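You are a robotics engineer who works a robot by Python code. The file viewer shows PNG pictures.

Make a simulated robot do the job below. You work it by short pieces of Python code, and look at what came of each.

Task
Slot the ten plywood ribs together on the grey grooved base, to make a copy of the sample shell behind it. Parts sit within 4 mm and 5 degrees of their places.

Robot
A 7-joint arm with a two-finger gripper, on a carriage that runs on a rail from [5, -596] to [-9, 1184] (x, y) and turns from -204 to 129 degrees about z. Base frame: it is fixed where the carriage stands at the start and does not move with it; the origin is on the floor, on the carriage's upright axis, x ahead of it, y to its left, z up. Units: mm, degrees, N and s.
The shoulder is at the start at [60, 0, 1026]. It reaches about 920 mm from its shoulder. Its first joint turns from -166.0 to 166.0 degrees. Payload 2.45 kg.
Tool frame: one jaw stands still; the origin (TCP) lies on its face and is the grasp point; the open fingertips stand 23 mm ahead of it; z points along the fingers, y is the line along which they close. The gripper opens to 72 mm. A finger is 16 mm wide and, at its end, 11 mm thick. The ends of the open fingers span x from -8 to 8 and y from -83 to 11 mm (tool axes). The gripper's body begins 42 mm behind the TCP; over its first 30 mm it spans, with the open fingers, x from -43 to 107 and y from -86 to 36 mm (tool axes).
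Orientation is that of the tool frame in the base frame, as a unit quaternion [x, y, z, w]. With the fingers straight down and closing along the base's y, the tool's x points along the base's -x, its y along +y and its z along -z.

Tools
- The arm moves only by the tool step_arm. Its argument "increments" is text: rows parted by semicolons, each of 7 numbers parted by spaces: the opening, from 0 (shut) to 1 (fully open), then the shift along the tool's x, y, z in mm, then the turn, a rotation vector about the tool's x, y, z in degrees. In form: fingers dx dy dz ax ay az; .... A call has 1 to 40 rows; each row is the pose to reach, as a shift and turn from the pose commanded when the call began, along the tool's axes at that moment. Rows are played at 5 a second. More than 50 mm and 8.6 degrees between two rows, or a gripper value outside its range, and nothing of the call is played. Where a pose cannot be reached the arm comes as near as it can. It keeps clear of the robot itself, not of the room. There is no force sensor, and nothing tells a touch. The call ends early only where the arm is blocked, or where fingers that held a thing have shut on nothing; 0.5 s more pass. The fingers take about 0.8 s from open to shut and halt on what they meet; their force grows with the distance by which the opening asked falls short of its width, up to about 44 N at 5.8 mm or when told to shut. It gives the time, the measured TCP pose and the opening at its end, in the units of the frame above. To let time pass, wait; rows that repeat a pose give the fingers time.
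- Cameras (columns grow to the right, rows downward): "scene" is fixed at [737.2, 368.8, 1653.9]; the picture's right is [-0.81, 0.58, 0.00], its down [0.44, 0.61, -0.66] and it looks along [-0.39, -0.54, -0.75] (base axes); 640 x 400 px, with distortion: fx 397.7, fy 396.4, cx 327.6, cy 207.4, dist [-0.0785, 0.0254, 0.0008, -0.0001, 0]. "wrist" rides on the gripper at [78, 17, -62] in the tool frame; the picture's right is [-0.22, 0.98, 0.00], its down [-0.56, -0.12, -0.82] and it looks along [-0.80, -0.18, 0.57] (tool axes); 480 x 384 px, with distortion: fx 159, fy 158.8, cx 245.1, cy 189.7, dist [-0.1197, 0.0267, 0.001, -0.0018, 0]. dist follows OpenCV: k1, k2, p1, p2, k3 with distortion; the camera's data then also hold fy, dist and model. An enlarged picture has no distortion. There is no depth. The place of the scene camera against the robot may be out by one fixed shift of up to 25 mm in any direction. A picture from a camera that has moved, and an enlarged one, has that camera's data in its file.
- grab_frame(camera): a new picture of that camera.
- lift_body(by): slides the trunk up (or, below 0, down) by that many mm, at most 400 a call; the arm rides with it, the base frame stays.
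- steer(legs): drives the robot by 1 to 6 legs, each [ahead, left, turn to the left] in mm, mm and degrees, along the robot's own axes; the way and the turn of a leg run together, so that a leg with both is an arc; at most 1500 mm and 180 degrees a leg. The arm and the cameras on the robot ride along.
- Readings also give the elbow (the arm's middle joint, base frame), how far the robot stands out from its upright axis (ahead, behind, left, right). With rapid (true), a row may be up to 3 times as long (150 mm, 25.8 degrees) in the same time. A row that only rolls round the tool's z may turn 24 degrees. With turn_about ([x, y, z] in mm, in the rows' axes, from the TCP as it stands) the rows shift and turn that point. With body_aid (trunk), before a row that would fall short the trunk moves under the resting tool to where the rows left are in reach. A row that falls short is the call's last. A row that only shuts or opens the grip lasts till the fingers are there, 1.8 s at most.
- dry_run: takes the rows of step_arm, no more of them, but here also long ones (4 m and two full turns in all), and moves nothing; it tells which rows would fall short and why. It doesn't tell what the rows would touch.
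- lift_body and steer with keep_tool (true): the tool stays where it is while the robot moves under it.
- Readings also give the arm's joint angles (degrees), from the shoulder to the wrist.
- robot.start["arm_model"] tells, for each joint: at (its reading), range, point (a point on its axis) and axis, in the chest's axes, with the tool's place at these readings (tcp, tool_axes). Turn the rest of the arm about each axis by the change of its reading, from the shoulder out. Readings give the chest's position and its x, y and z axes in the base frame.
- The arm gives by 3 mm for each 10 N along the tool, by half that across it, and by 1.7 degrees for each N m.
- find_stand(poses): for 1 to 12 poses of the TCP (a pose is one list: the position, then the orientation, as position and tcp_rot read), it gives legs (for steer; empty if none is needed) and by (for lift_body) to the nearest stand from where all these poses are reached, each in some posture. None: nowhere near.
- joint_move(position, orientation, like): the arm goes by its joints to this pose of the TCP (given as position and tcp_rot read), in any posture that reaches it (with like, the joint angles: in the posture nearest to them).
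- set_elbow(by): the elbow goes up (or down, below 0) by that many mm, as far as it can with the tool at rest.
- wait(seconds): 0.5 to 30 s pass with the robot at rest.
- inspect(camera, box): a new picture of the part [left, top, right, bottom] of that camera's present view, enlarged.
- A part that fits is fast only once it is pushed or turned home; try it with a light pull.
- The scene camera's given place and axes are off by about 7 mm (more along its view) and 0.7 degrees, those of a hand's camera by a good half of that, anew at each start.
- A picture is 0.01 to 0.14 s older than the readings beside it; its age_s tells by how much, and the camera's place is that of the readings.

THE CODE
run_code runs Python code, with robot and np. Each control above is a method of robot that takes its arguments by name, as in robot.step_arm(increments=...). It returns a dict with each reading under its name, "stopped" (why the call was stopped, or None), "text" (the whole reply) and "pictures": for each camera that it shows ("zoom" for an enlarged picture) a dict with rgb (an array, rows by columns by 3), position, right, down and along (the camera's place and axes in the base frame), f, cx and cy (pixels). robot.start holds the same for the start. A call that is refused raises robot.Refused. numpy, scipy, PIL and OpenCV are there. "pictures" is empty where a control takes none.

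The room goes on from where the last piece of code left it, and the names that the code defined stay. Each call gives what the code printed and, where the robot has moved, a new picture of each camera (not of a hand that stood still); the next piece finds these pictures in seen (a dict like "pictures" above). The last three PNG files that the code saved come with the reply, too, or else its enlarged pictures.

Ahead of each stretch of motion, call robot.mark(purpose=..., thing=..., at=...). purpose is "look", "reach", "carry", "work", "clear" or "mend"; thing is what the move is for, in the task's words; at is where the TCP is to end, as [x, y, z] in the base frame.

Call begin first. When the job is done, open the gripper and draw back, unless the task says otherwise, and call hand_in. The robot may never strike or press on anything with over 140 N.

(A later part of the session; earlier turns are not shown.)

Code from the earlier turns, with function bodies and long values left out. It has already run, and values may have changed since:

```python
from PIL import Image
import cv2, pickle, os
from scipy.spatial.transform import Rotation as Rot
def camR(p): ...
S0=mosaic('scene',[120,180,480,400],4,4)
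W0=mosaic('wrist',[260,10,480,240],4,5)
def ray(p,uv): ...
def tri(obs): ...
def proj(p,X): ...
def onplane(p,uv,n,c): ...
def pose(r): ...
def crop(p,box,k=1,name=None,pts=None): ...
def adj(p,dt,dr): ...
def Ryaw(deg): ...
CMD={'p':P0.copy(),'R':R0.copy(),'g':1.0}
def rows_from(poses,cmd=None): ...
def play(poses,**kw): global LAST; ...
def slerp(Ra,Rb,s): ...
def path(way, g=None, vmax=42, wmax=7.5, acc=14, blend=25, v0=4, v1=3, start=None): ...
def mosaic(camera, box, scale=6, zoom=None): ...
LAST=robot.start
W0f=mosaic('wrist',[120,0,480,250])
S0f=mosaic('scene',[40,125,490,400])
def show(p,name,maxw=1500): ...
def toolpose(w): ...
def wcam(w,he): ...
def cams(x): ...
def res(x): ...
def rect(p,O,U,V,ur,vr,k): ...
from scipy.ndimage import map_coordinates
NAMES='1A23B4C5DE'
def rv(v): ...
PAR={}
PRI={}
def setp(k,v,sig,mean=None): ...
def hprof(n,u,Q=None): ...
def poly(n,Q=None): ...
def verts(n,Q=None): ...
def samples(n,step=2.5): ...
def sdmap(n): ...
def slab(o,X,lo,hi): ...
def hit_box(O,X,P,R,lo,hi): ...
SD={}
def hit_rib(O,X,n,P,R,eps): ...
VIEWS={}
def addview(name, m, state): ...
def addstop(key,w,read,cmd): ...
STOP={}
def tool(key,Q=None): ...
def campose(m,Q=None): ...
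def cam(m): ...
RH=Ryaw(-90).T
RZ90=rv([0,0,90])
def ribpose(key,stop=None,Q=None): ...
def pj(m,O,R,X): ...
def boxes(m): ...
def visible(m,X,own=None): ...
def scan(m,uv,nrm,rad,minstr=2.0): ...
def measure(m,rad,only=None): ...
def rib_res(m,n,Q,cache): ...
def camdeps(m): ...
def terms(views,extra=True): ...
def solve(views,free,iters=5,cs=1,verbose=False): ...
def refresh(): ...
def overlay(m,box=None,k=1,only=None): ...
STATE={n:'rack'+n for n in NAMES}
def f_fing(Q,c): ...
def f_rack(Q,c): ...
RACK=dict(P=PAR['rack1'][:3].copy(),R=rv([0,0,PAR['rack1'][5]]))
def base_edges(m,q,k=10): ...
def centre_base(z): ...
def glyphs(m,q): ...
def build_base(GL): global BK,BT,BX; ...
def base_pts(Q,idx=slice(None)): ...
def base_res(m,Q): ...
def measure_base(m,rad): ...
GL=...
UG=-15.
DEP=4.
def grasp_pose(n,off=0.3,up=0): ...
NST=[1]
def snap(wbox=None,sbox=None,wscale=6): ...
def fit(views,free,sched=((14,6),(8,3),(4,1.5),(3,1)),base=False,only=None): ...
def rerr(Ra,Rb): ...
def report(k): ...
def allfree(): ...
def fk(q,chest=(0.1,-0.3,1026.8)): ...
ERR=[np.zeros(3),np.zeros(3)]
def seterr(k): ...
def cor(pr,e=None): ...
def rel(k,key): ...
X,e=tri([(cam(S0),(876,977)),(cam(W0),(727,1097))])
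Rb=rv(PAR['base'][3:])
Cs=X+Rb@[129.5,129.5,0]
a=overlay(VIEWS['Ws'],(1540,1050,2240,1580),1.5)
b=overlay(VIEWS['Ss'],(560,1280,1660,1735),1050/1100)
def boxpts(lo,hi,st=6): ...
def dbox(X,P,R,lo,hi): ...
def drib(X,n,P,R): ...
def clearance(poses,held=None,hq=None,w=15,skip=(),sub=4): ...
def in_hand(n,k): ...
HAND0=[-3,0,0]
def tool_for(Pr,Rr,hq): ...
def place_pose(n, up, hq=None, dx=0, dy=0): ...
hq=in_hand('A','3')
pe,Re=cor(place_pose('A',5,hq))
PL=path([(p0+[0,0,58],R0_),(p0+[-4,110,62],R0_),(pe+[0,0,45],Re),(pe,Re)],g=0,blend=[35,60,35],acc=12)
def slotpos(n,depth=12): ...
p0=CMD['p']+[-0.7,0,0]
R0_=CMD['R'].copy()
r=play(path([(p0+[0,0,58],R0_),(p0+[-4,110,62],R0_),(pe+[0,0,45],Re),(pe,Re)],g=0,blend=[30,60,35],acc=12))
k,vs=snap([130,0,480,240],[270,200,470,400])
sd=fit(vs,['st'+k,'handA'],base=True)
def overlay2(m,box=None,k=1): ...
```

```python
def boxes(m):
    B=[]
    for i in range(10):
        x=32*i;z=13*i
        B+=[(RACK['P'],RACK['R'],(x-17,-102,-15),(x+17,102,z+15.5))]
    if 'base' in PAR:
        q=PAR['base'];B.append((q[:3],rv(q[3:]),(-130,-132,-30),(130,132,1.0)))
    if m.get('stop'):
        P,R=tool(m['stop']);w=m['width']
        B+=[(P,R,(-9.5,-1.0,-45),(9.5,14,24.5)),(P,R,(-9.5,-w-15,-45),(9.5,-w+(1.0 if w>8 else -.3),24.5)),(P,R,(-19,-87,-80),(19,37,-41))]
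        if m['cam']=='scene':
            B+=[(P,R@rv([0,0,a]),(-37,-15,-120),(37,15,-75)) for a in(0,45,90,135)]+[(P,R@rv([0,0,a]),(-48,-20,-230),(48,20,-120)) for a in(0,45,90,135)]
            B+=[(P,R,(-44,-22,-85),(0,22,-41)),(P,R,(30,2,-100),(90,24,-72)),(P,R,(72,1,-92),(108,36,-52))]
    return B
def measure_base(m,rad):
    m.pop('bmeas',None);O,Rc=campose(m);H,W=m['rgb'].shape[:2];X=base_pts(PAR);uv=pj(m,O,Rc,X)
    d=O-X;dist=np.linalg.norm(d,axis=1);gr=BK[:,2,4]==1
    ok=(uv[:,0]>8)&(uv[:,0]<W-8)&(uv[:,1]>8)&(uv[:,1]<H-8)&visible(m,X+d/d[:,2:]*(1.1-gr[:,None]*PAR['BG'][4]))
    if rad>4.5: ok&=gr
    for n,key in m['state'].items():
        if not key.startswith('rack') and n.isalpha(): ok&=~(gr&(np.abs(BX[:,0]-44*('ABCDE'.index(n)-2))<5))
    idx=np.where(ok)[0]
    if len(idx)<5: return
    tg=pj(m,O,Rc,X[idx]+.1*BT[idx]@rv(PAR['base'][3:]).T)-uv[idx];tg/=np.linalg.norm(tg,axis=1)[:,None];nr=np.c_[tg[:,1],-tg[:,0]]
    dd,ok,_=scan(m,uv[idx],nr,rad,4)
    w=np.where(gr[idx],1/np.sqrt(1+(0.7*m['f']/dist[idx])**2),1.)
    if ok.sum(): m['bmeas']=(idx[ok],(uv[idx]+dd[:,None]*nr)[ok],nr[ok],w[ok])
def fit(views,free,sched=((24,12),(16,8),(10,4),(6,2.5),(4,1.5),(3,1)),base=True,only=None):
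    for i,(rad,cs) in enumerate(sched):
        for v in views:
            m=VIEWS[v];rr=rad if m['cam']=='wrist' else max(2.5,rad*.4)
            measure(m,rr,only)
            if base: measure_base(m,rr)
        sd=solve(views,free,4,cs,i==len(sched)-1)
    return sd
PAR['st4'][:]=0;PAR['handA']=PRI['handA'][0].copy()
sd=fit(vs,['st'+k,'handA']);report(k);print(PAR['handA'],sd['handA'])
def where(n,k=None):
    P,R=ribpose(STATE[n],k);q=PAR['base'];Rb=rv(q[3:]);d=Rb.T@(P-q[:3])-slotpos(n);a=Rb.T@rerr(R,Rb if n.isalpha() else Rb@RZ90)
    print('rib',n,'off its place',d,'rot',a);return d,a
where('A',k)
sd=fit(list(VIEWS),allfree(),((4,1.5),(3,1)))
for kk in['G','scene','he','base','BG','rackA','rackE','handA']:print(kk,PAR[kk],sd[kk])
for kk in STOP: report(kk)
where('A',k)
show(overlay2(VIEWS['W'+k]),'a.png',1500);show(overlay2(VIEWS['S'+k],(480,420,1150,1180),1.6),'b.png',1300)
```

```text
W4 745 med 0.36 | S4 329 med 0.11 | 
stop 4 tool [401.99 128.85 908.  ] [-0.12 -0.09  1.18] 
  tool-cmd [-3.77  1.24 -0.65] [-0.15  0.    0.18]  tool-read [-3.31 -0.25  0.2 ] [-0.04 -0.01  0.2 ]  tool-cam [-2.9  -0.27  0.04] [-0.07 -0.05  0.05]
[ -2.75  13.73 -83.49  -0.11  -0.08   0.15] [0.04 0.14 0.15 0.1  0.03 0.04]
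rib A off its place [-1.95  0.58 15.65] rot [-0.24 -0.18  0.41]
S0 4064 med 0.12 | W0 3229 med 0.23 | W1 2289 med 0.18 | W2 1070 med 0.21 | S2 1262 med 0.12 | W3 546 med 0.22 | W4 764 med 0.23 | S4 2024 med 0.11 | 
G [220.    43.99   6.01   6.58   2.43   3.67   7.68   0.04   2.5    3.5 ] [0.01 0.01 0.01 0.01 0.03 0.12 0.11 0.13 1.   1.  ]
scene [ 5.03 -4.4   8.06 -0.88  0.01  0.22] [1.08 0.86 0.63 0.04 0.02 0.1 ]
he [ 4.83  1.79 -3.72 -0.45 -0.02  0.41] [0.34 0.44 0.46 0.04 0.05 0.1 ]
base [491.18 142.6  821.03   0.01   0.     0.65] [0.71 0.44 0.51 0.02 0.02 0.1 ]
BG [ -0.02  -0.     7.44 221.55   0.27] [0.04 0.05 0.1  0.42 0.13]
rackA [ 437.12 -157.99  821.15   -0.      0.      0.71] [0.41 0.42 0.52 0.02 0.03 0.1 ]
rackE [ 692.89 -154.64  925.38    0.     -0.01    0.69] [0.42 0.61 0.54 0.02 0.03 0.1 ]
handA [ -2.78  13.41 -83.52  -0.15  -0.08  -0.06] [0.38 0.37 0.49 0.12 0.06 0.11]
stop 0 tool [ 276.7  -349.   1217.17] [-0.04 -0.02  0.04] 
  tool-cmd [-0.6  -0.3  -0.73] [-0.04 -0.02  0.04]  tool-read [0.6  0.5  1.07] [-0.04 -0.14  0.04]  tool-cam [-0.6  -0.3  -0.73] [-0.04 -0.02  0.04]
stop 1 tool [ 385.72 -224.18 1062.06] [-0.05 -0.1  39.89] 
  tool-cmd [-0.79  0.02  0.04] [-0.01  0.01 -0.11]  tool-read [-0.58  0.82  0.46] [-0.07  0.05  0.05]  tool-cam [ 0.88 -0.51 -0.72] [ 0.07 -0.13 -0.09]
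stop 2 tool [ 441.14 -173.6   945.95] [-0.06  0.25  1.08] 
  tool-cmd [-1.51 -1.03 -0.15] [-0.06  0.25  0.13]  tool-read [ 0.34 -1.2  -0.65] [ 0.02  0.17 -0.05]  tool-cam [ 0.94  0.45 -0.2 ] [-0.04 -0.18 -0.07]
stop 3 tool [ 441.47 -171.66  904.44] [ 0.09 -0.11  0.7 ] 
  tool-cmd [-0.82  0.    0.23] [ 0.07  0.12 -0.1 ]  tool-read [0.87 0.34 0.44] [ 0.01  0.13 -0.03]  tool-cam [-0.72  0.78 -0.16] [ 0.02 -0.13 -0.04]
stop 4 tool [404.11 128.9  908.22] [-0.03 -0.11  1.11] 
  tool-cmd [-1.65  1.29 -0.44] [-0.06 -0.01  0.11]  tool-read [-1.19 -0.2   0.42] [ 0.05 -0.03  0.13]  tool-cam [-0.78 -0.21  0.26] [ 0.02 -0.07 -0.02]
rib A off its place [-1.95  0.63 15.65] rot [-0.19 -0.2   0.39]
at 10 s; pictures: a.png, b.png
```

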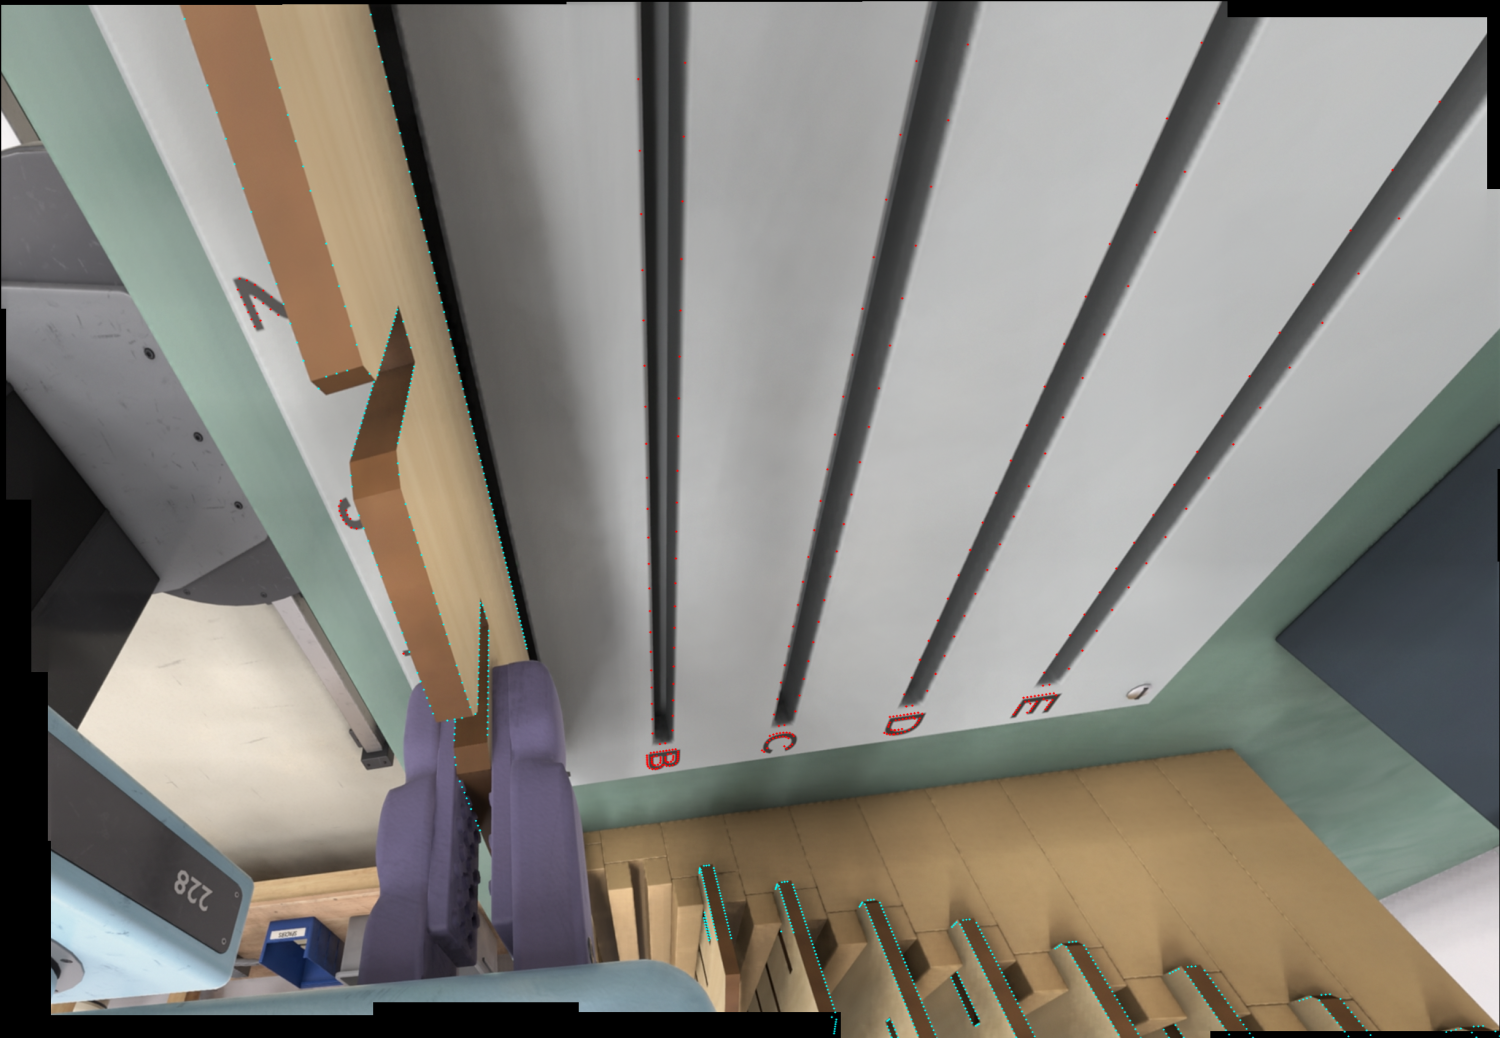

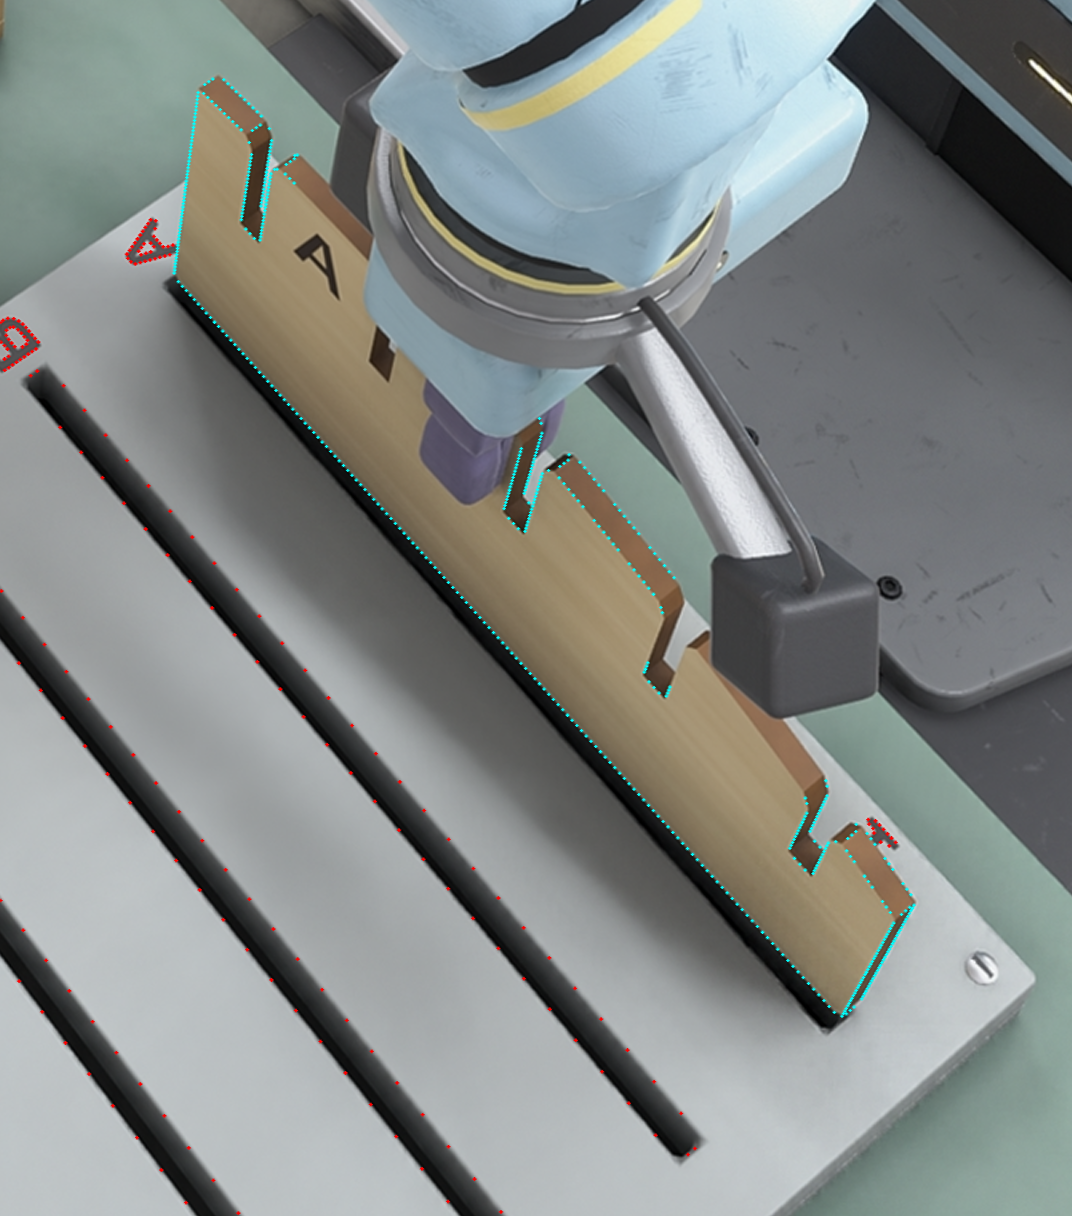

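```python
RACK=dict(P=PAR['rack1'][:3].copy(),R=rv([0,0,PAR['rack1'][5]]));refresh()
q=PAR['base'];Rb=rv(q[3:]);c=cam(VIEWS['W4'])
t1=np.hstack([rect(c,q[:3],Rb[:,0],Rb[:,1],(44*i-8,44*i+8),(30,42),25) for i in range(-2,2)])
t2=np.hstack([rect(c,q[:3],Rb[:,0],Rb[:,1],(44*i-8,44*i+8),(-116,-90),25) for i in range(-2,2)])
im=(255*(np.vstack([t1,t2])/255.)**.7).astype(np.uint8)
for x in range(200,1600,400):
    for d in(-75,0,75): im[::6,x+d]=(255,0,0)
im[450,::6]=(255,0,0)
show(im,'a.png',2000)
```

```text
at 10 s; pictures: a.png
```

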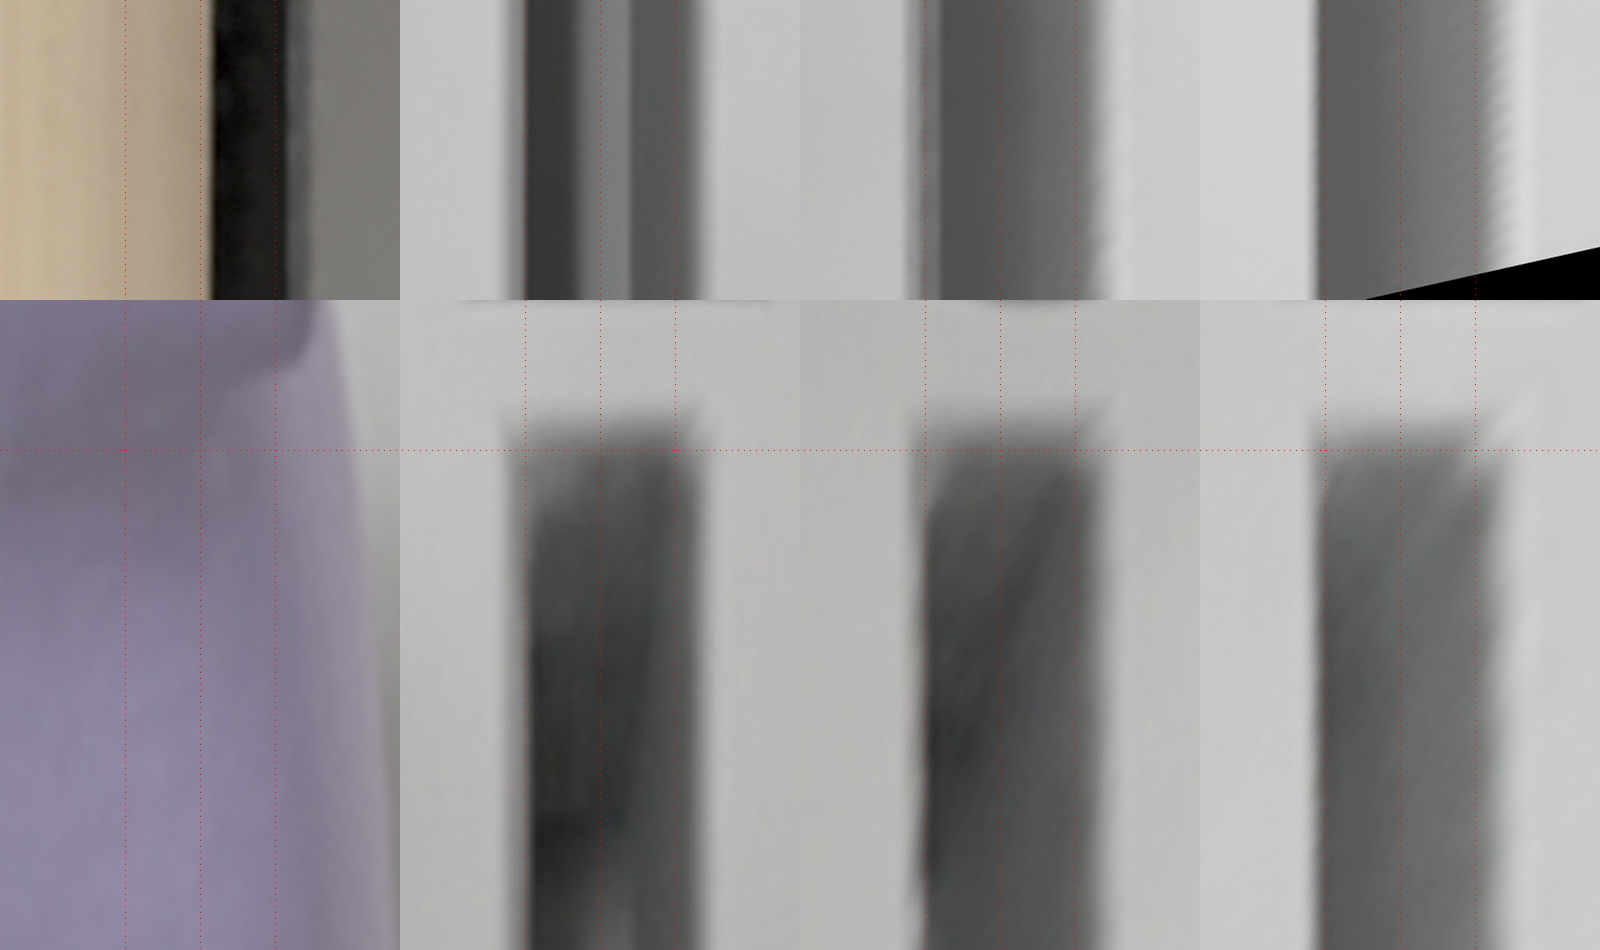

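```python
def build_base(GL):
    global BX,BT,BK,BS,BF
    X=[np.c_[GL[:,:2],np.zeros(len(GL))]];T=[np.c_[GL[:,2:],np.zeros(len(GL))]];K=np.zeros((len(GL),3,7));K[:,0,0]=1;K[:,1,1]=1;K[:,2,6]=1;K=[K];S=[np.zeros((len(GL),3))];F=[np.zeros(len(GL))]
    for i in range(-2,3):
        for s in(-1,1):
            for f in(1,2):
                y=np.arange(-102,103,6.);o=np.ones(len(y));X.append(np.c_[44*i*o,y,0*o]);T.append(np.c_[0*o,o,0*o]);k=np.zeros((len(y),3,7));k[:,0,2]=s/2;k[:,2,3+f]=1;K.append(k);S.append(np.c_[s*o,0*o,0*o]);F.append(f*o)
                x=np.array([-1.,0,1,2]);o=np.ones(4);X.append(np.c_[44*i+x,0*o,0*o]);T.append(np.c_[o,0*o,0*o]);k=np.zeros((4,3,7));k[:,1,3]=s/2;k[:,2,3+f]=1;K.append(k);S.append(np.c_[0*o,s*o,0*o]);F.append(f*o)
    BX,BT,BK,BS,BF=np.vstack(X),np.vstack(T),np.vstack(K),np.vstack(S),np.concatenate(F)
def measure_base(m,rad):
    m.pop('bmeas',None);O,Rc=campose(m);H,W=m['rgb'].shape[:2];X=base_pts(PAR);uv=pj(m,O,Rc,X);q=PAR['base'];Rb=rv(q[3:])
    d=O-X;dist=np.linalg.norm(d,axis=1);Xl=(X-q[:3])@Rb;dl=d@Rb;sl=(dl*BS).sum(1)/dl[:,2]
    ok=(uv[:,0]>8)&(uv[:,0]<W-8)&(uv[:,1]>8)&(uv[:,1]<H-8)&visible(m,X+d/d[:,2:]*(1.1-Xl[:,2:]))
    top=Xl+dl/dl[:,2:]*(-1-Xl[:,2:]);gx=np.round(Xl[:,0]/44)*44
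    ok&=(BF==0)|((BF==1)&(sl>0.03)&(sl<0.7))|((BF==2)&(sl<-0.1)&(np.abs(top[:,0]-gx)<3.3-np.maximum(.6,4*dist/m['f'])))
    if rad>4.5: ok=(uv[:,0]>8)&(uv[:,0]<W-8)&(uv[:,1]>8)&(uv[:,1]<H-8)&visible(m,X+d/d[:,2:]*(1.1-Xl[:,2:]))&(BF==1)&((sl>0)|(rad>12))
    for n,key in m['state'].items():
        if n.isalpha() and not key.startswith('rack'): ok&=~((BF>(0 if key.startswith('set') or m.get('inside') else 1))&(np.abs(BX[:,0]-44*('ABCDE'.index(n)-2))<5))
    idx=np.where(ok)[0]
    if len(idx)<5: return
    tg=pj(m,O,Rc,X[idx]+.1*BT[idx]@Rb.T)-uv[idx];tg/=np.linalg.norm(tg,axis=1)[:,None];nr=np.c_[tg[:,1],-tg[:,0]]
    dd,ok,_=scan(m,uv[idx],nr,rad,3)
    w=np.where(BF[idx]>0,1/np.sqrt(1+(0.15*m['f']/dist[idx])**2),1.)
    if ok.sum(): m['bmeas']=(idx[ok],(uv[idx]+dd[:,None]*nr)[ok],nr[ok],w[ok])
build_base(GL);setp('BG',[0,0,6.6,220.6,-.9,-12,0.1],[1,1,.5,1,.3,.5,.2])
sd=fit(list(VIEWS),allfree(),((4,2),(4,1.5),(3,1)))
for kk in['G','scene','he','base','BG','rackA','rackE','handA']:print(kk,PAR[kk],sd[kk])
where('A',k)
for v in('S0','W0','W4','S4'):
    m=VIEWS[v];rr=base_res(m,PAR);idx=m['bmeas'][0]
    print(v,[(f,a,int(s.sum()),round(float(np.median(rr[s])),2),round(float(np.median(abs(rr[s]))),2)) for f in(0,1,2) for a in(0,1) for s in[(BF[idx]==f)&(abs(BS[idx,1])==a)] if s.any()])
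```

```text
S0 4098 med 0.13 | W0 3131 med 0.21 | W1 2261 med 0.19 | W2 1071 med 0.21 | S2 1262 med 0.12 | W3 548 med 0.21 | W4 781 med 0.18 | S4 2103 med 0.12 | 
G [220.    44.     6.01   6.57   2.44   3.66   7.72   0.08   2.5    3.5 ] [0.01 0.01 0.01 0.01 0.03 0.12 0.1  0.11 1.   1.  ]
scene [ 5.16 -4.55  8.62 -0.85  0.01  0.23] [1.08 0.85 0.62 0.04 0.02 0.1 ]
he [ 4.91  1.91 -3.8  -0.44 -0.01  0.41] [0.34 0.44 0.46 0.04 0.05 0.1 ]
base [491.47 143.06 821.69  -0.    -0.01   0.69] [0.7  0.51 0.53 0.02 0.02 0.1 ]
BG [  0.08   0.2    6.29 220.67  -1.38 -13.63   0.58] [0.05 0.27 0.1  0.52 0.21 0.28 0.16]
rackA [ 437.14 -157.96  821.07   -0.      0.      0.71] [0.41 0.42 0.51 0.02 0.03 0.1 ]
rackE [ 693.02 -154.65  925.11    0.     -0.01    0.69] [0.41 0.61 0.54 0.02 0.03 0.1 ]
handA [ -2.72  13.53 -83.52  -0.12  -0.06  -0.06] [0.38 0.36 0.48 0.11 0.06 0.11]
rib A off its place [-2.21  0.48 15.27] rot [-0.17 -0.14  0.34]
S0 [(0, 0, 413, 0.02, 0.14), (1, 0, 150, -0.1, 0.11), (1, 1, 12, 0.21, 0.3), (2, 0, 125, 0.08, 0.1), (2, 1, 1, 0.5, 0.5)]
W0 [(0, 0, 347, -0.07, 0.26), (1, 0, 98, -0.21, 0.21)]
W4 [(0, 0, 227, -0.14, 0.22), (1, 0, 75, -0.07, 0.21), (2, 0, 48, 0.02, 0.29), (2, 1, 1, -0.63, 0.63)]
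S4 [(0, 0, 245, 0.05, 0.21), (1, 0, 144, 0.1, 0.1), (1, 1, 9, -0.6, 0.65), (2, 0, 125, 0.1, 0.1), (2, 1, 1, 0.39, 0.39)]
at 10 s; pictures: none, as the robot has not moved
```

```python
def slotpos(n,depth=14):
    return np.array([44*('ABCDE'.index(n)-2),0,-depth]) if n.isalpha() else np.array([0,44*(3-int(n)),16-depth])
PAR['base'][2]+=0.37;PAR['BG'][4:]-=0.37
for it in range(4):
    q=PAR['base'].copy();q[2]+=PAR['BG'][6];GL=glyphs(S0f,q);build_base(GL)
    setp('base',PAR['base'],[3,3,3,.02,.02,1],np.r_[PAR['base'][:3],0,0,PAR['base'][5]])
    setp('BG',np.r_[0,0,PAR['BG'][2:]],[1,1,.5,1,1,.01,1],[0,0,6.6,220.6,-1.5,-14,.2])
    for v in VIEWS.values(): measure_base(v,3)
    sd=solve(list(VIEWS),allfree(),3,1)
    print(PAR['base'],PAR['BG']);where('A',k)
print(sd['BG'])
q=PAR['base'];Rb=rv(q[3:]);c=cam(VIEWS['S4'])
t1=np.hstack([rect(c,q[:3],Rb[:,0],Rb[:,1],(44*i-8,44*i+8),(-116,-100),20) for i in range(-2,3)])
t2=np.hstack([rect(c,q[:3],Rb[:,0],Rb[:,1],(44*i-8,44*i+8),(100,116),20) for i in range(-2,1)]+[rect(cam(S0f),q[:3],Rb[:,0],Rb[:,1],(-129,-113),(y,y+16),20) for y in(-129,113)])
im=(255*(np.vstack([t1,t2])/255.)**.7).astype(np.uint8)
for x in range(160,1600,320):
    for d in(-60,0,60): im[::6,x+d]=(255,0,0)
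im[120,::6]=(255,0,0);im[520,:960:6]=(255,0,0);im[480,960::6]=(255,0,0)
show(im,'a.png',2000)
```

```text
[491.6  142.85 821.79   0.    -0.01   0.67] [  0.07   0.17   6.37 220.81  -1.4  -14.     0.65]
rib A off its place [-2.2   0.54 17.14] rot [-0.18 -0.15  0.34]
[491.6  142.79 821.77   0.    -0.01   0.68] [  0.     0.05   6.39 220.83  -1.34 -14.     0.7 ]
rib A off its place [-2.18  0.57 17.16] rot [-0.17 -0.16  0.33]
[491.59 142.77 821.75   0.    -0.01   0.68] [  0.     0.02   6.4  220.84  -1.32 -14.     0.73]
rib A off its place [-2.18  0.58 17.17] rot [-0.18 -0.16  0.32]
[491.59 142.77 821.75   0.    -0.01   0.69] [ -0.     0.01   6.4  220.85  -1.31 -14.     0.73]
rib A off its place [-2.18  0.58 17.18] rot [-0.18 -0.16  0.32]
[0.05 0.25 0.11 0.49 0.38 0.01 0.25]
at 10 s; pictures: a.png
```

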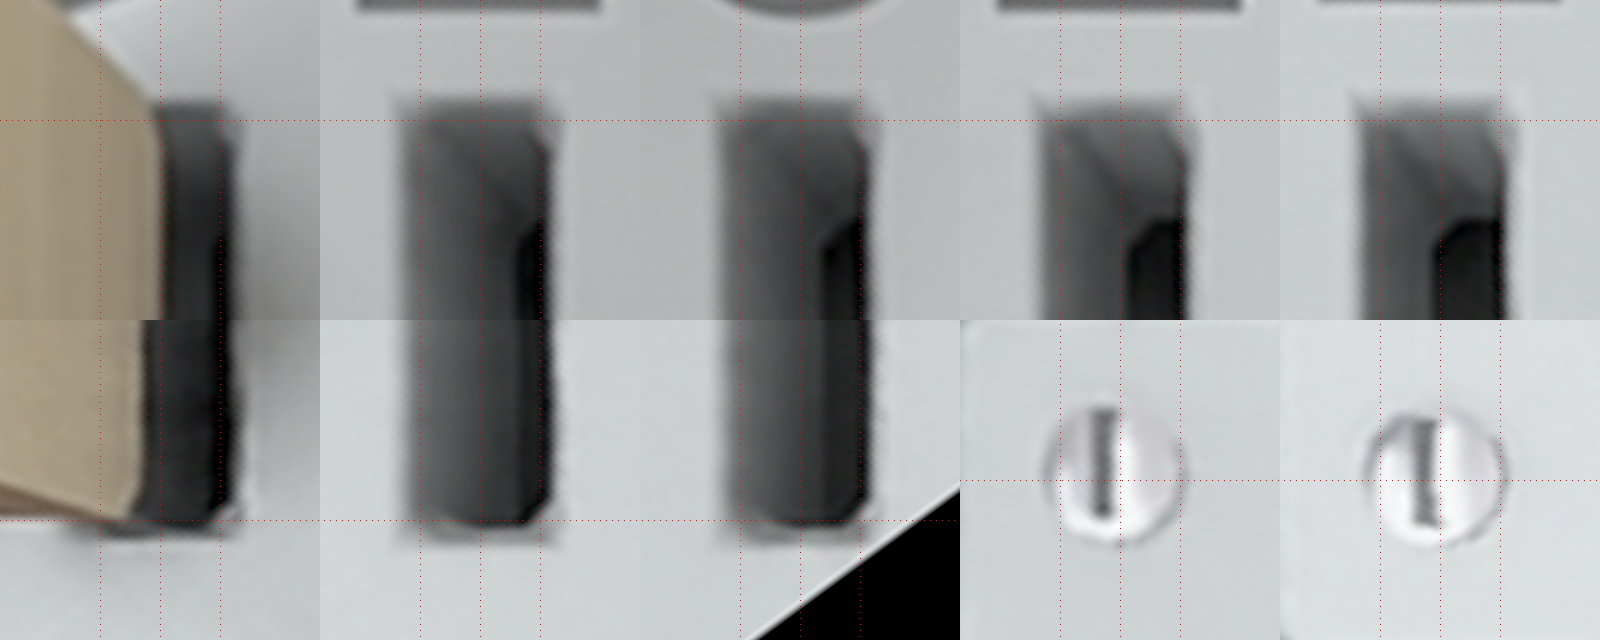

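```python
seterr(k)
pe,Re=cor(place_pose('A',1.4))
r=play([(pe,Re,0)])
def look(n,inside=False,sbox=[330,260,470,400],wbox=[150,0,420,215]):
    # the rib's place in the hand is fitted anew at each look
    key='hand'+n+'_%d'%(NST[0]+1);setp(key,PAR['hand'+n],[.3,1.5,3,1,.3,.3]);STATE[n]=key
    k,vs=snap(wbox,sbox)
    for v in vs: VIEWS[v]['inside']=inside
    sd=fit(vs,['st'+k,key]);report(k);print('hand',PAR[key],'slip',PAR[key]-PAR['hand'+n]);where(n,k)
    HQ[n]=PAR[key].copy()
    Image.fromarray(np.zeros((8,8,3),np.uint8)).save('z.png')
    return k
HQ={}
k=look('A');print(LAST['joint angles'],STOP['4']['joints'])
```

```text
rows 1 stopped None | cmd [408.1  126.78 906.83] read [408.1 127.7 906.8] d [ 0.    0.92 -0.03] drot [ 0.04  0.18 -0.2 ] w 6.0 t 10.8
W5 595 med 0.16 | S5 269 med 0.12 | 
stop 5 tool [406.76 127.86 907.09] [0.2  0.32 0.51] 
  tool-cmd [-1.34  1.07  0.26] [-0.01  0.26 -0.18]  tool-read [-1.34  0.16  0.29] [-0.05  0.08  0.02]  tool-cam [-1.02  0.16 -1.09] [-0.06 -0.08 -0.1 ]
hand [ -2.74  13.53 -83.5   -0.07  -0.04  -0.11] slip [-0.06 -0.04 -0.09 -0.    0.04 -0.01]
rib A off its place [-0.16 -0.07 15.92] rot [ 0.12  0.29 -0.3 ]
[-19.4, 26.2, 0.7, 131.5, -6.7, 26.0, 103.1] [-20.3, 25.8, 0.3, 132.0, -7.2, 25.5, 103.6]
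at 11 s; pictures: scene, wrist, z.png
```

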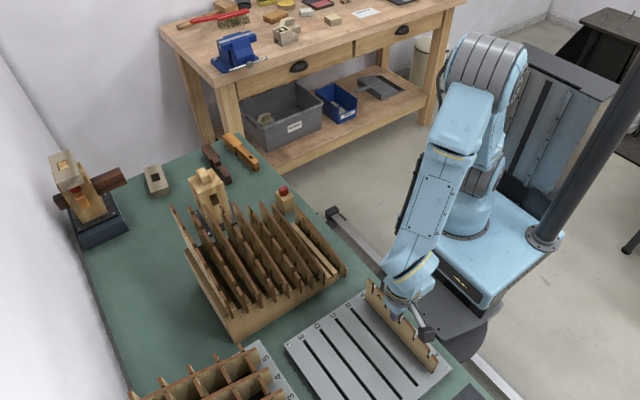

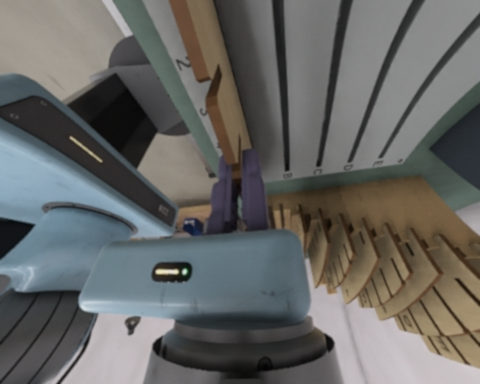

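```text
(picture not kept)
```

```python
m=VIEWS['S5'];P,R=ribpose(STATE['A'],'5');c=cam(m)
def rawpx(camera,X):
    p=robot.start['pictures']['scene'] if camera=='scene' else None
    O,Rc=campose(S0f);q=(np.atleast_2d(X)-O)@Rc
    return cv2.projectPoints(q,np.zeros(3),np.zeros(3),np.array([[p['f'],0,p['cx']],[0,p['fy'],p['cy']],[0,0,1]]),p['dist'])[0][:,0]
ims=[]
for y in(-108,108):
    u=rawpx('scene',P+R@[0,y,3])[0]
    z=robot.inspect(camera='scene',box=[float(u[0]-8),float(u[1]-5),float(u[0]+8),float(u[1]+5)])['pictures']['zoom'];print(z['f'],z['rgb'].shape)
    ims.append(z['rgb'][:390,:630])
a=np.hstack([rect(c,P+3*R[:,0],R[:,1],-R[:,2],(y-10,y+11),(-10,5),30) for y in(-106,106)])
w=rect(cam(VIEWS['W5']),P+3*R[:,0],R[:,1],-R[:,2],(-50,76),(-20,15),10)
show(np.vstack([np.hstack(ims),a[:,:1260],w[:,:1260]]),'a.png')
```

```text
5695.2 (397, 640, 3)
5695.2 (397, 640, 3)
at 11 s; pictures: a.png
```

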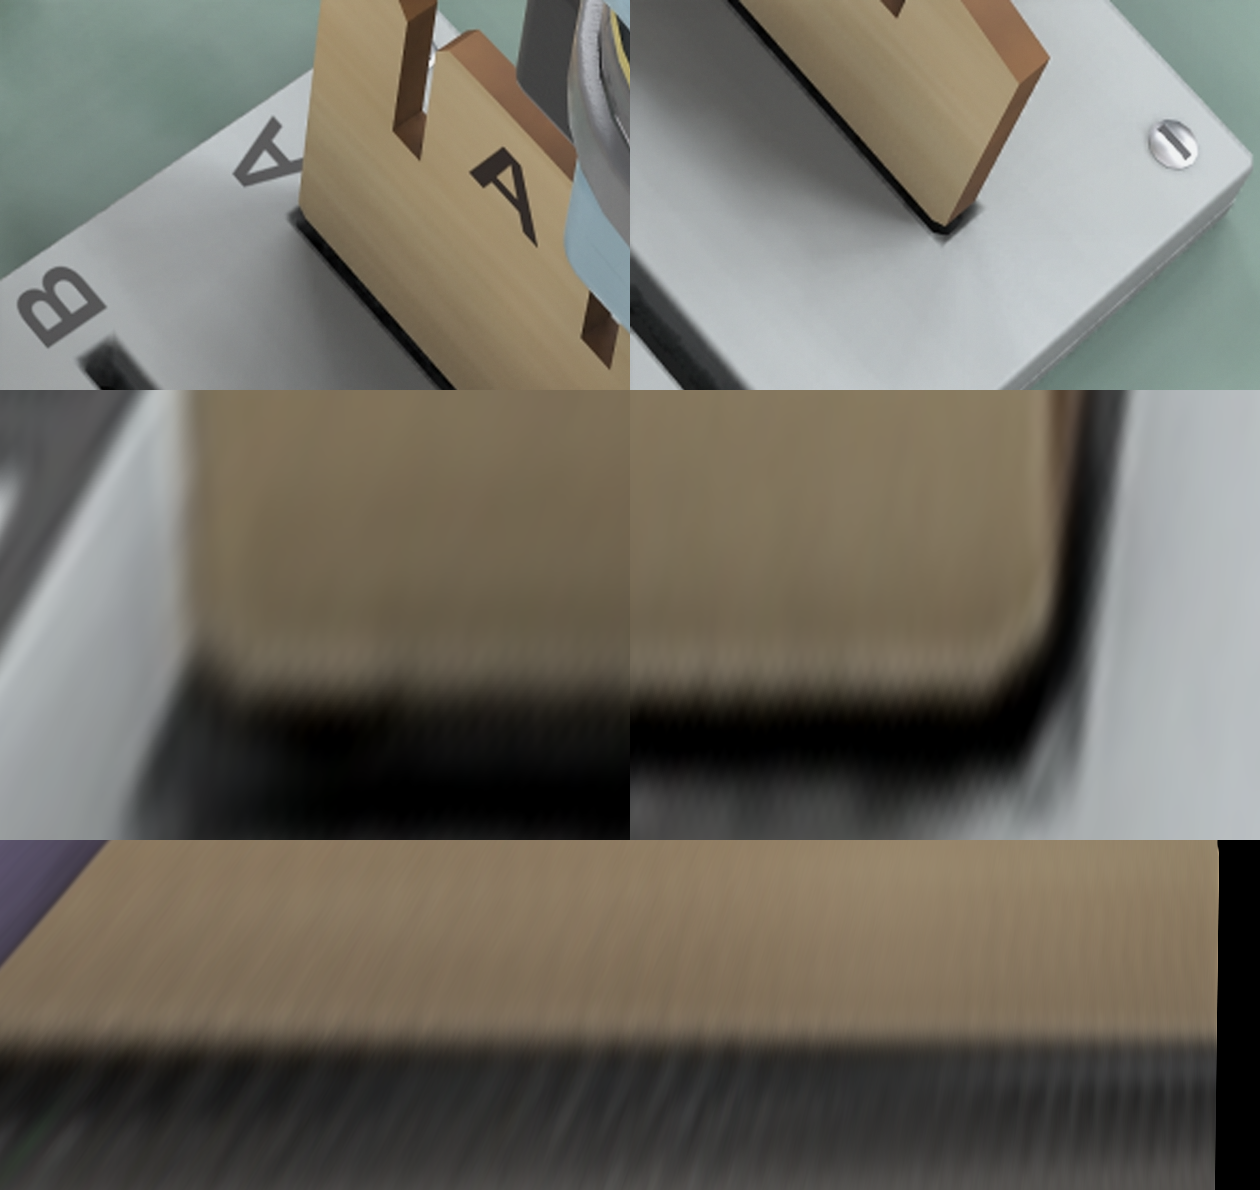

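```python
def meanerr(ks,kr=None):
    kr=kr or [k for k in STOP if k!='0' and not STOP[k].get('contact')]
    ERR[0]=np.mean([tool(k)[0]-STOP[k]['cmd']['p'] for k in ks],0);ERR[1]=np.mean([rerr(tool(k)[1],STOP[k]['cmd']['R']) for k in list(kr)+list(ks)],0);print('ERR',ERR)
meanerr(['4','5'])
r=play([cor(place_pose('A',u))+(0,) for u in(0.6,-0.6,-2,-4)])
k=look('A',True);STOP[k]['contact']=True
```

```text
ERR [array([-1.45,  1.18, -0.02]), array([-0.03,  0.13, -0.03])]
rows 4 stopped None | cmd [408.   126.9  901.15] read [407.9 127.7 901.4] d [-0.1   0.8   0.25] drot [-0.26  0.07 -0.01] w 6.0 t 11.9
W6 508 med 0.18 | S6 234 med 0.09 | 
stop 6 tool [406.43 127.53 901.94] [-0.19  0.06  0.77] 
  tool-cmd [-1.56  0.63  0.79] [-0.29  0.13 -0.05]  tool-read [-1.47 -0.17  0.54] [-0.03  0.06 -0.04]  tool-cam [-1.69  0.22 -0.64] [-0.14 -0.01 -0.03]
hand [ -2.7   13.42 -83.51  -0.16  -0.06  -0.11] slip [-0.03 -0.15 -0.1  -0.09  0.01 -0.01]
rib A off its place [-0.14 -1.08 10.66] rot [-0.35  0.01 -0.02]
at 12 s; pictures: scene, wrist, z.png
```

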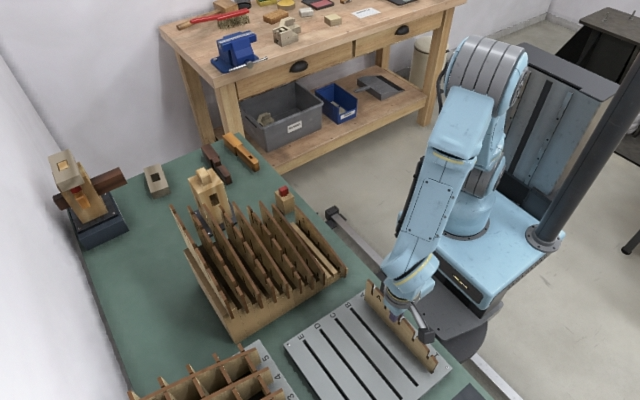

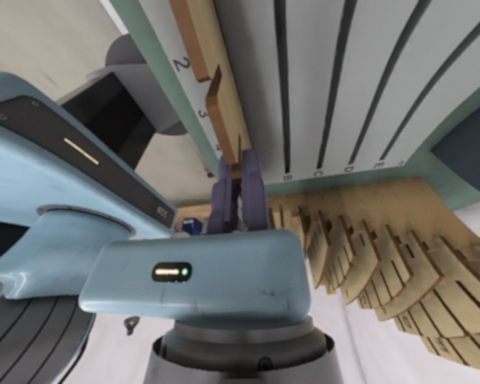

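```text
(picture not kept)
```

```python
robot.mark(purpose='work',thing='rib A',at=[float(v) for v in place_pose('A',-14)[0]])
r=play([cor(place_pose('A',u,dy=.3))+(0,) for u in(-7,-11,-14,-16)])
k=look('A',True);STOP[k]['contact']=True
```

```text
rows 4 stopped None | cmd [407.99 127.2  889.15] read [408.  130.7 896.4] d [0.01 3.5  7.25] drot [-0.26 -0.26 -0.17] w 6.0 t 12.9
W7 488 med 0.16 | S7 209 med 0.11 | 
stop 7 tool [405.98 130.76 896.18] [-0.19 -0.21  0.64] 
  tool-cmd [-2.02  3.56  7.04] [-0.29 -0.15 -0.18]  tool-read [-2.02  0.06 -0.22] [-0.03  0.11 -0.01]  tool-cam [-0.72  0.   -1.25] [-0.07 -0.1  -0.07]
hand [ -2.65  10.08 -83.79  -3.12  -0.15   0.01] slip [ 0.03 -3.49 -0.38 -3.05 -0.08  0.11]
rib A off its place [-0.08 -1.18  4.61] rot [-3.31 -0.35 -0.04]
at 13 s; pictures: scene, wrist, z.png
```

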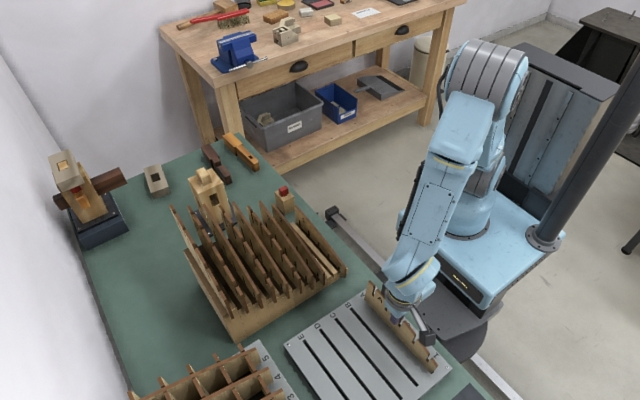

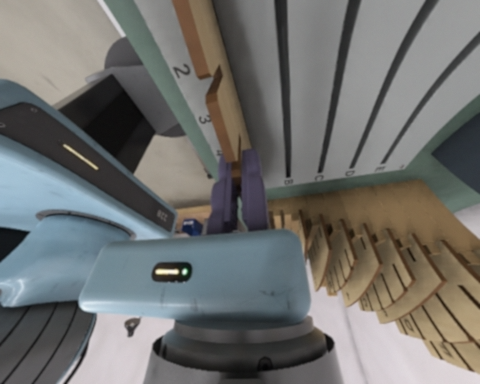

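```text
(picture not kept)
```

```python
def szoom(X,half=8):
    u=rawpx('scene',X)[0]
    z=robot.inspect(camera='scene',box=[float(u[0]-half),float(u[1]-half*.6),float(u[0]+half),float(min(400,u[1]+half*.6))])['pictures']['zoom'];z.update(cam='scene',state=dict(STATE),stop=str(NST[0]),width=LAST['gripper_width']);return z
q=PAR['base'];Rb=rv(q[3:]);ims=[]
for y in(-108,108):
    z=szoom(q[:3]+Rb@[-88,y,0]);u=proj(cam(z),q[:3]+Rb@[-88,y,0])[0];bx=(u[0]-110,u[1]-110,u[0]+110,u[1]+70)
    ims.append(np.vstack([crop(z,bx,4)['rgb'],overlay(z,bx,4)]))
show(np.hstack(ims),'a.png',1800)
```

```text
at 13 s; pictures: a.png
```

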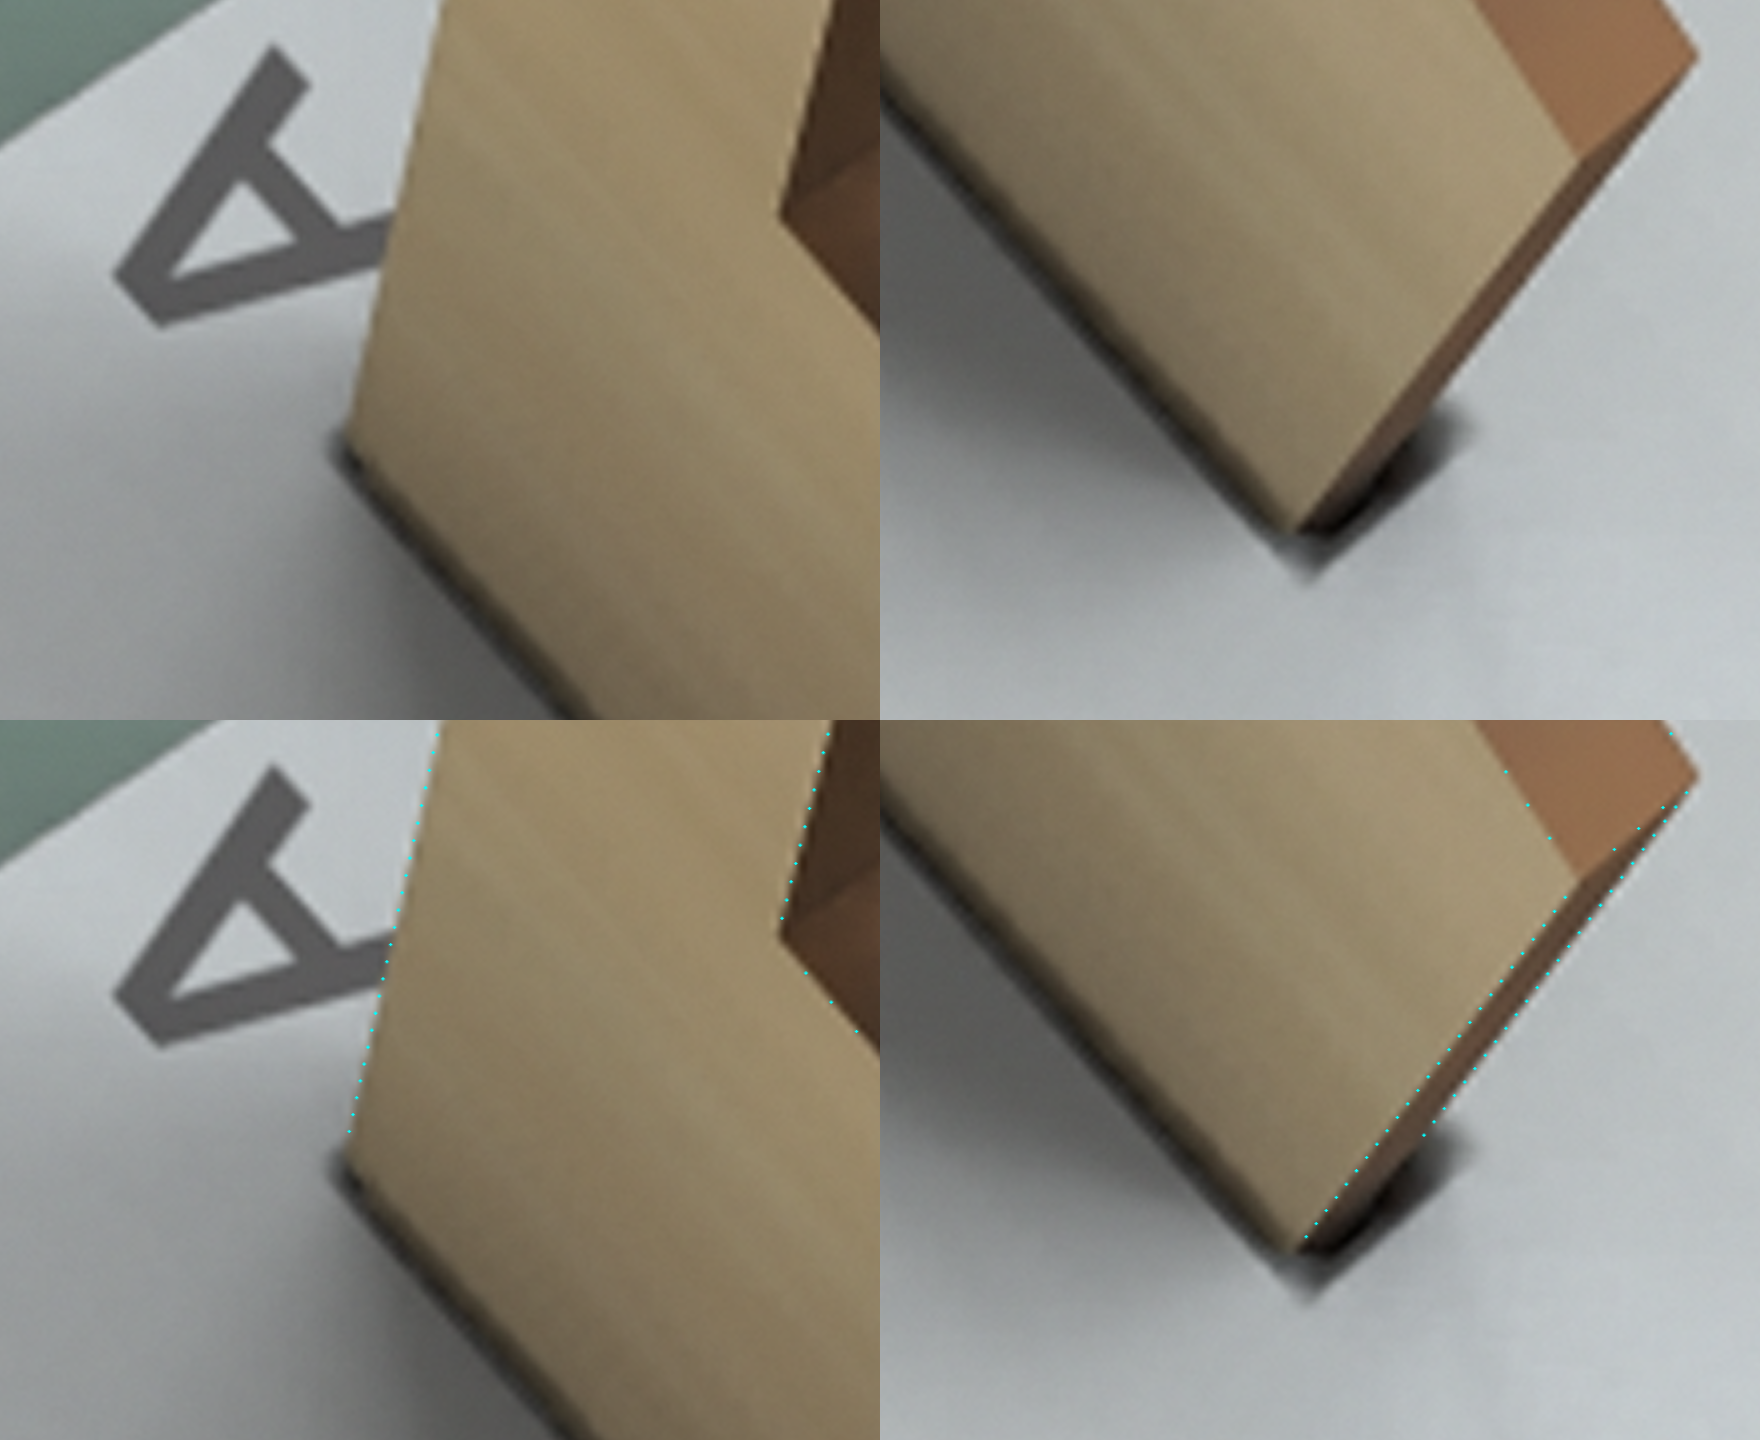

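```python
PAR['base'][2]+=0.35;PAR['BG'][4:]-=0.35;PRI['BG'][0][4:]-=0.35;PRI['base'][0][2]+=.35
def slotpos(n,depth=16):
    return np.array([44*('ABCDE'.index(n)-2),0,-depth]) if n.isalpha() else np.array([0,44*(3-int(n)),16-depth])
def place_pose(n,up,hq=None,dx=0,dy=0,tilt=0):
    hq=HQ[n] if hq is None else hq;q=PAR['base'];Rb=rv(q[3:]);s=slotpos(n)*[1,1,0]+np.array([dx,dy,up])
    return tool_for(q[:3]+Rb@s,(Rb if n.isalpha() else Rb@RZ90)@rv([tilt,0,0]),hq)
HQ['A'][4:]=[-.06,-.1]
robot.mark(purpose='mend',thing='rib A',at=[float(v) for v in place_pose('A',-16)[0]])
seq=[(-3.3,-.5,.3),(-3.3,0,.9),(-2.7,.1,.8),(-2,.2,.7),(-1,.25,.5),(0,.1,0),(0,0,-1.5)]
r=play([cor(place_pose('A',-16+110*np.sin(np.radians(-t))+u,dy=y,tilt=t))+(0,) for t,y,u in seq])
PAR['handA0']=PAR['handA'].copy()
def look(n,inside=False,sbox=[330,260,470,400],wbox=[150,0,420,215]):
    key='hand'+n+'_%d'%(NST[0]+1);setp(key,HQ[n],[.3,1.5,3,1,.3,.3]);STATE[n]=key
    k,vs=snap(wbox,sbox)
    for v in vs: VIEWS[v]['inside']=inside
    STOP[k]['contact']=inside
    sd=fit(vs,['st'+k,key]);report(k);print('hand',PAR[key],'slip',PAR[key]-HQ[n]);where(n,k)
    HQ[n]=PAR[key].copy()
    Image.fromarray(np.zeros((8,8,3),np.uint8)).save('z.png')
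    return k
k=look('A',True)
```

```text
rows 7 stopped None | cmd [407.96 125.95 887.73] read [407.5 129.6 895.3] d [-0.46  3.65  7.57] drot [ 0.02 -0.34 -0.1 ] w 6.0 t 14.6
W8 473 med 0.17 | S8 212 med 0.12 | 
stop 8 tool [405.94 129.7  895.44] [ 3.11 -0.29  0.71] 
  tool-cmd [-2.02  3.75  7.71] [-0.04 -0.23 -0.12]  tool-read [-1.56  0.1   0.14] [-0.05  0.12 -0.02]  tool-cam [-0.01  0.13  0.35] [-0.16 -0.08 -0.06]
hand [ -2.69   6.51 -83.72  -6.33  -0.13  -0.03] slip [-0.04 -3.57  0.07 -3.21 -0.07  0.07]
rib A off its place [-0.04 -1.01  6.09] rot [-3.22 -0.43 -0.04]
at 15 s; pictures: scene, wrist, z.png
```

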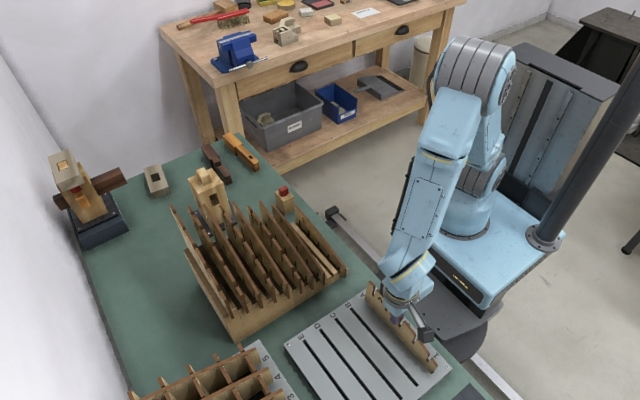

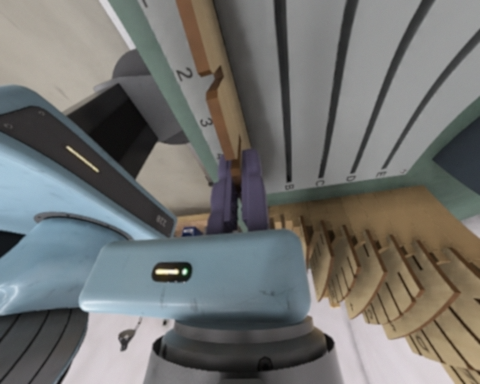

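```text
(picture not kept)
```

```python
HQ['A'][4:]=[-.06,-.1]
seq=[(-3.2,-.8,.3),(-3.2,0,1.2),(-3.2,.5,1.2)]
r=play([cor(place_pose('A',-16+110*np.sin(np.radians(-t))+u,dy=y,tilt=t))+(0,) for t,y,u in seq])
k=look('A',True)
```

```text
rows 3 stopped None | cmd [407.95 130.   896.69] read [408.2 128.3 896.4] d [ 0.25 -1.7  -0.29] drot [ 0.08 -0.1  -0.33] w 6.0 t 15.3
W9 471 med 0.16 | S9 211 med 0.10 | 
stop 9 tool [405.99 128.97 896.46] [ 3.16 -0.15  0.58] 
  tool-cmd [-1.96 -1.03 -0.22] [ 0.01 -0.09 -0.24]  tool-read [-2.21  0.67  0.06] [-0.08  0.01  0.1 ]  tool-cam [-0.62 -0.89 -1.11] [-0.07 -0.09 -0.05]
hand [ -2.68   6.28 -83.59  -6.53  -0.12   0.08] slip [ 0.01 -0.23  0.13 -0.21 -0.06  0.18]
rib A off its place [-0.17 -1.89  7.25] rot [-3.37 -0.28 -0.03]
at 15 s; pictures: scene, wrist, z.png
```

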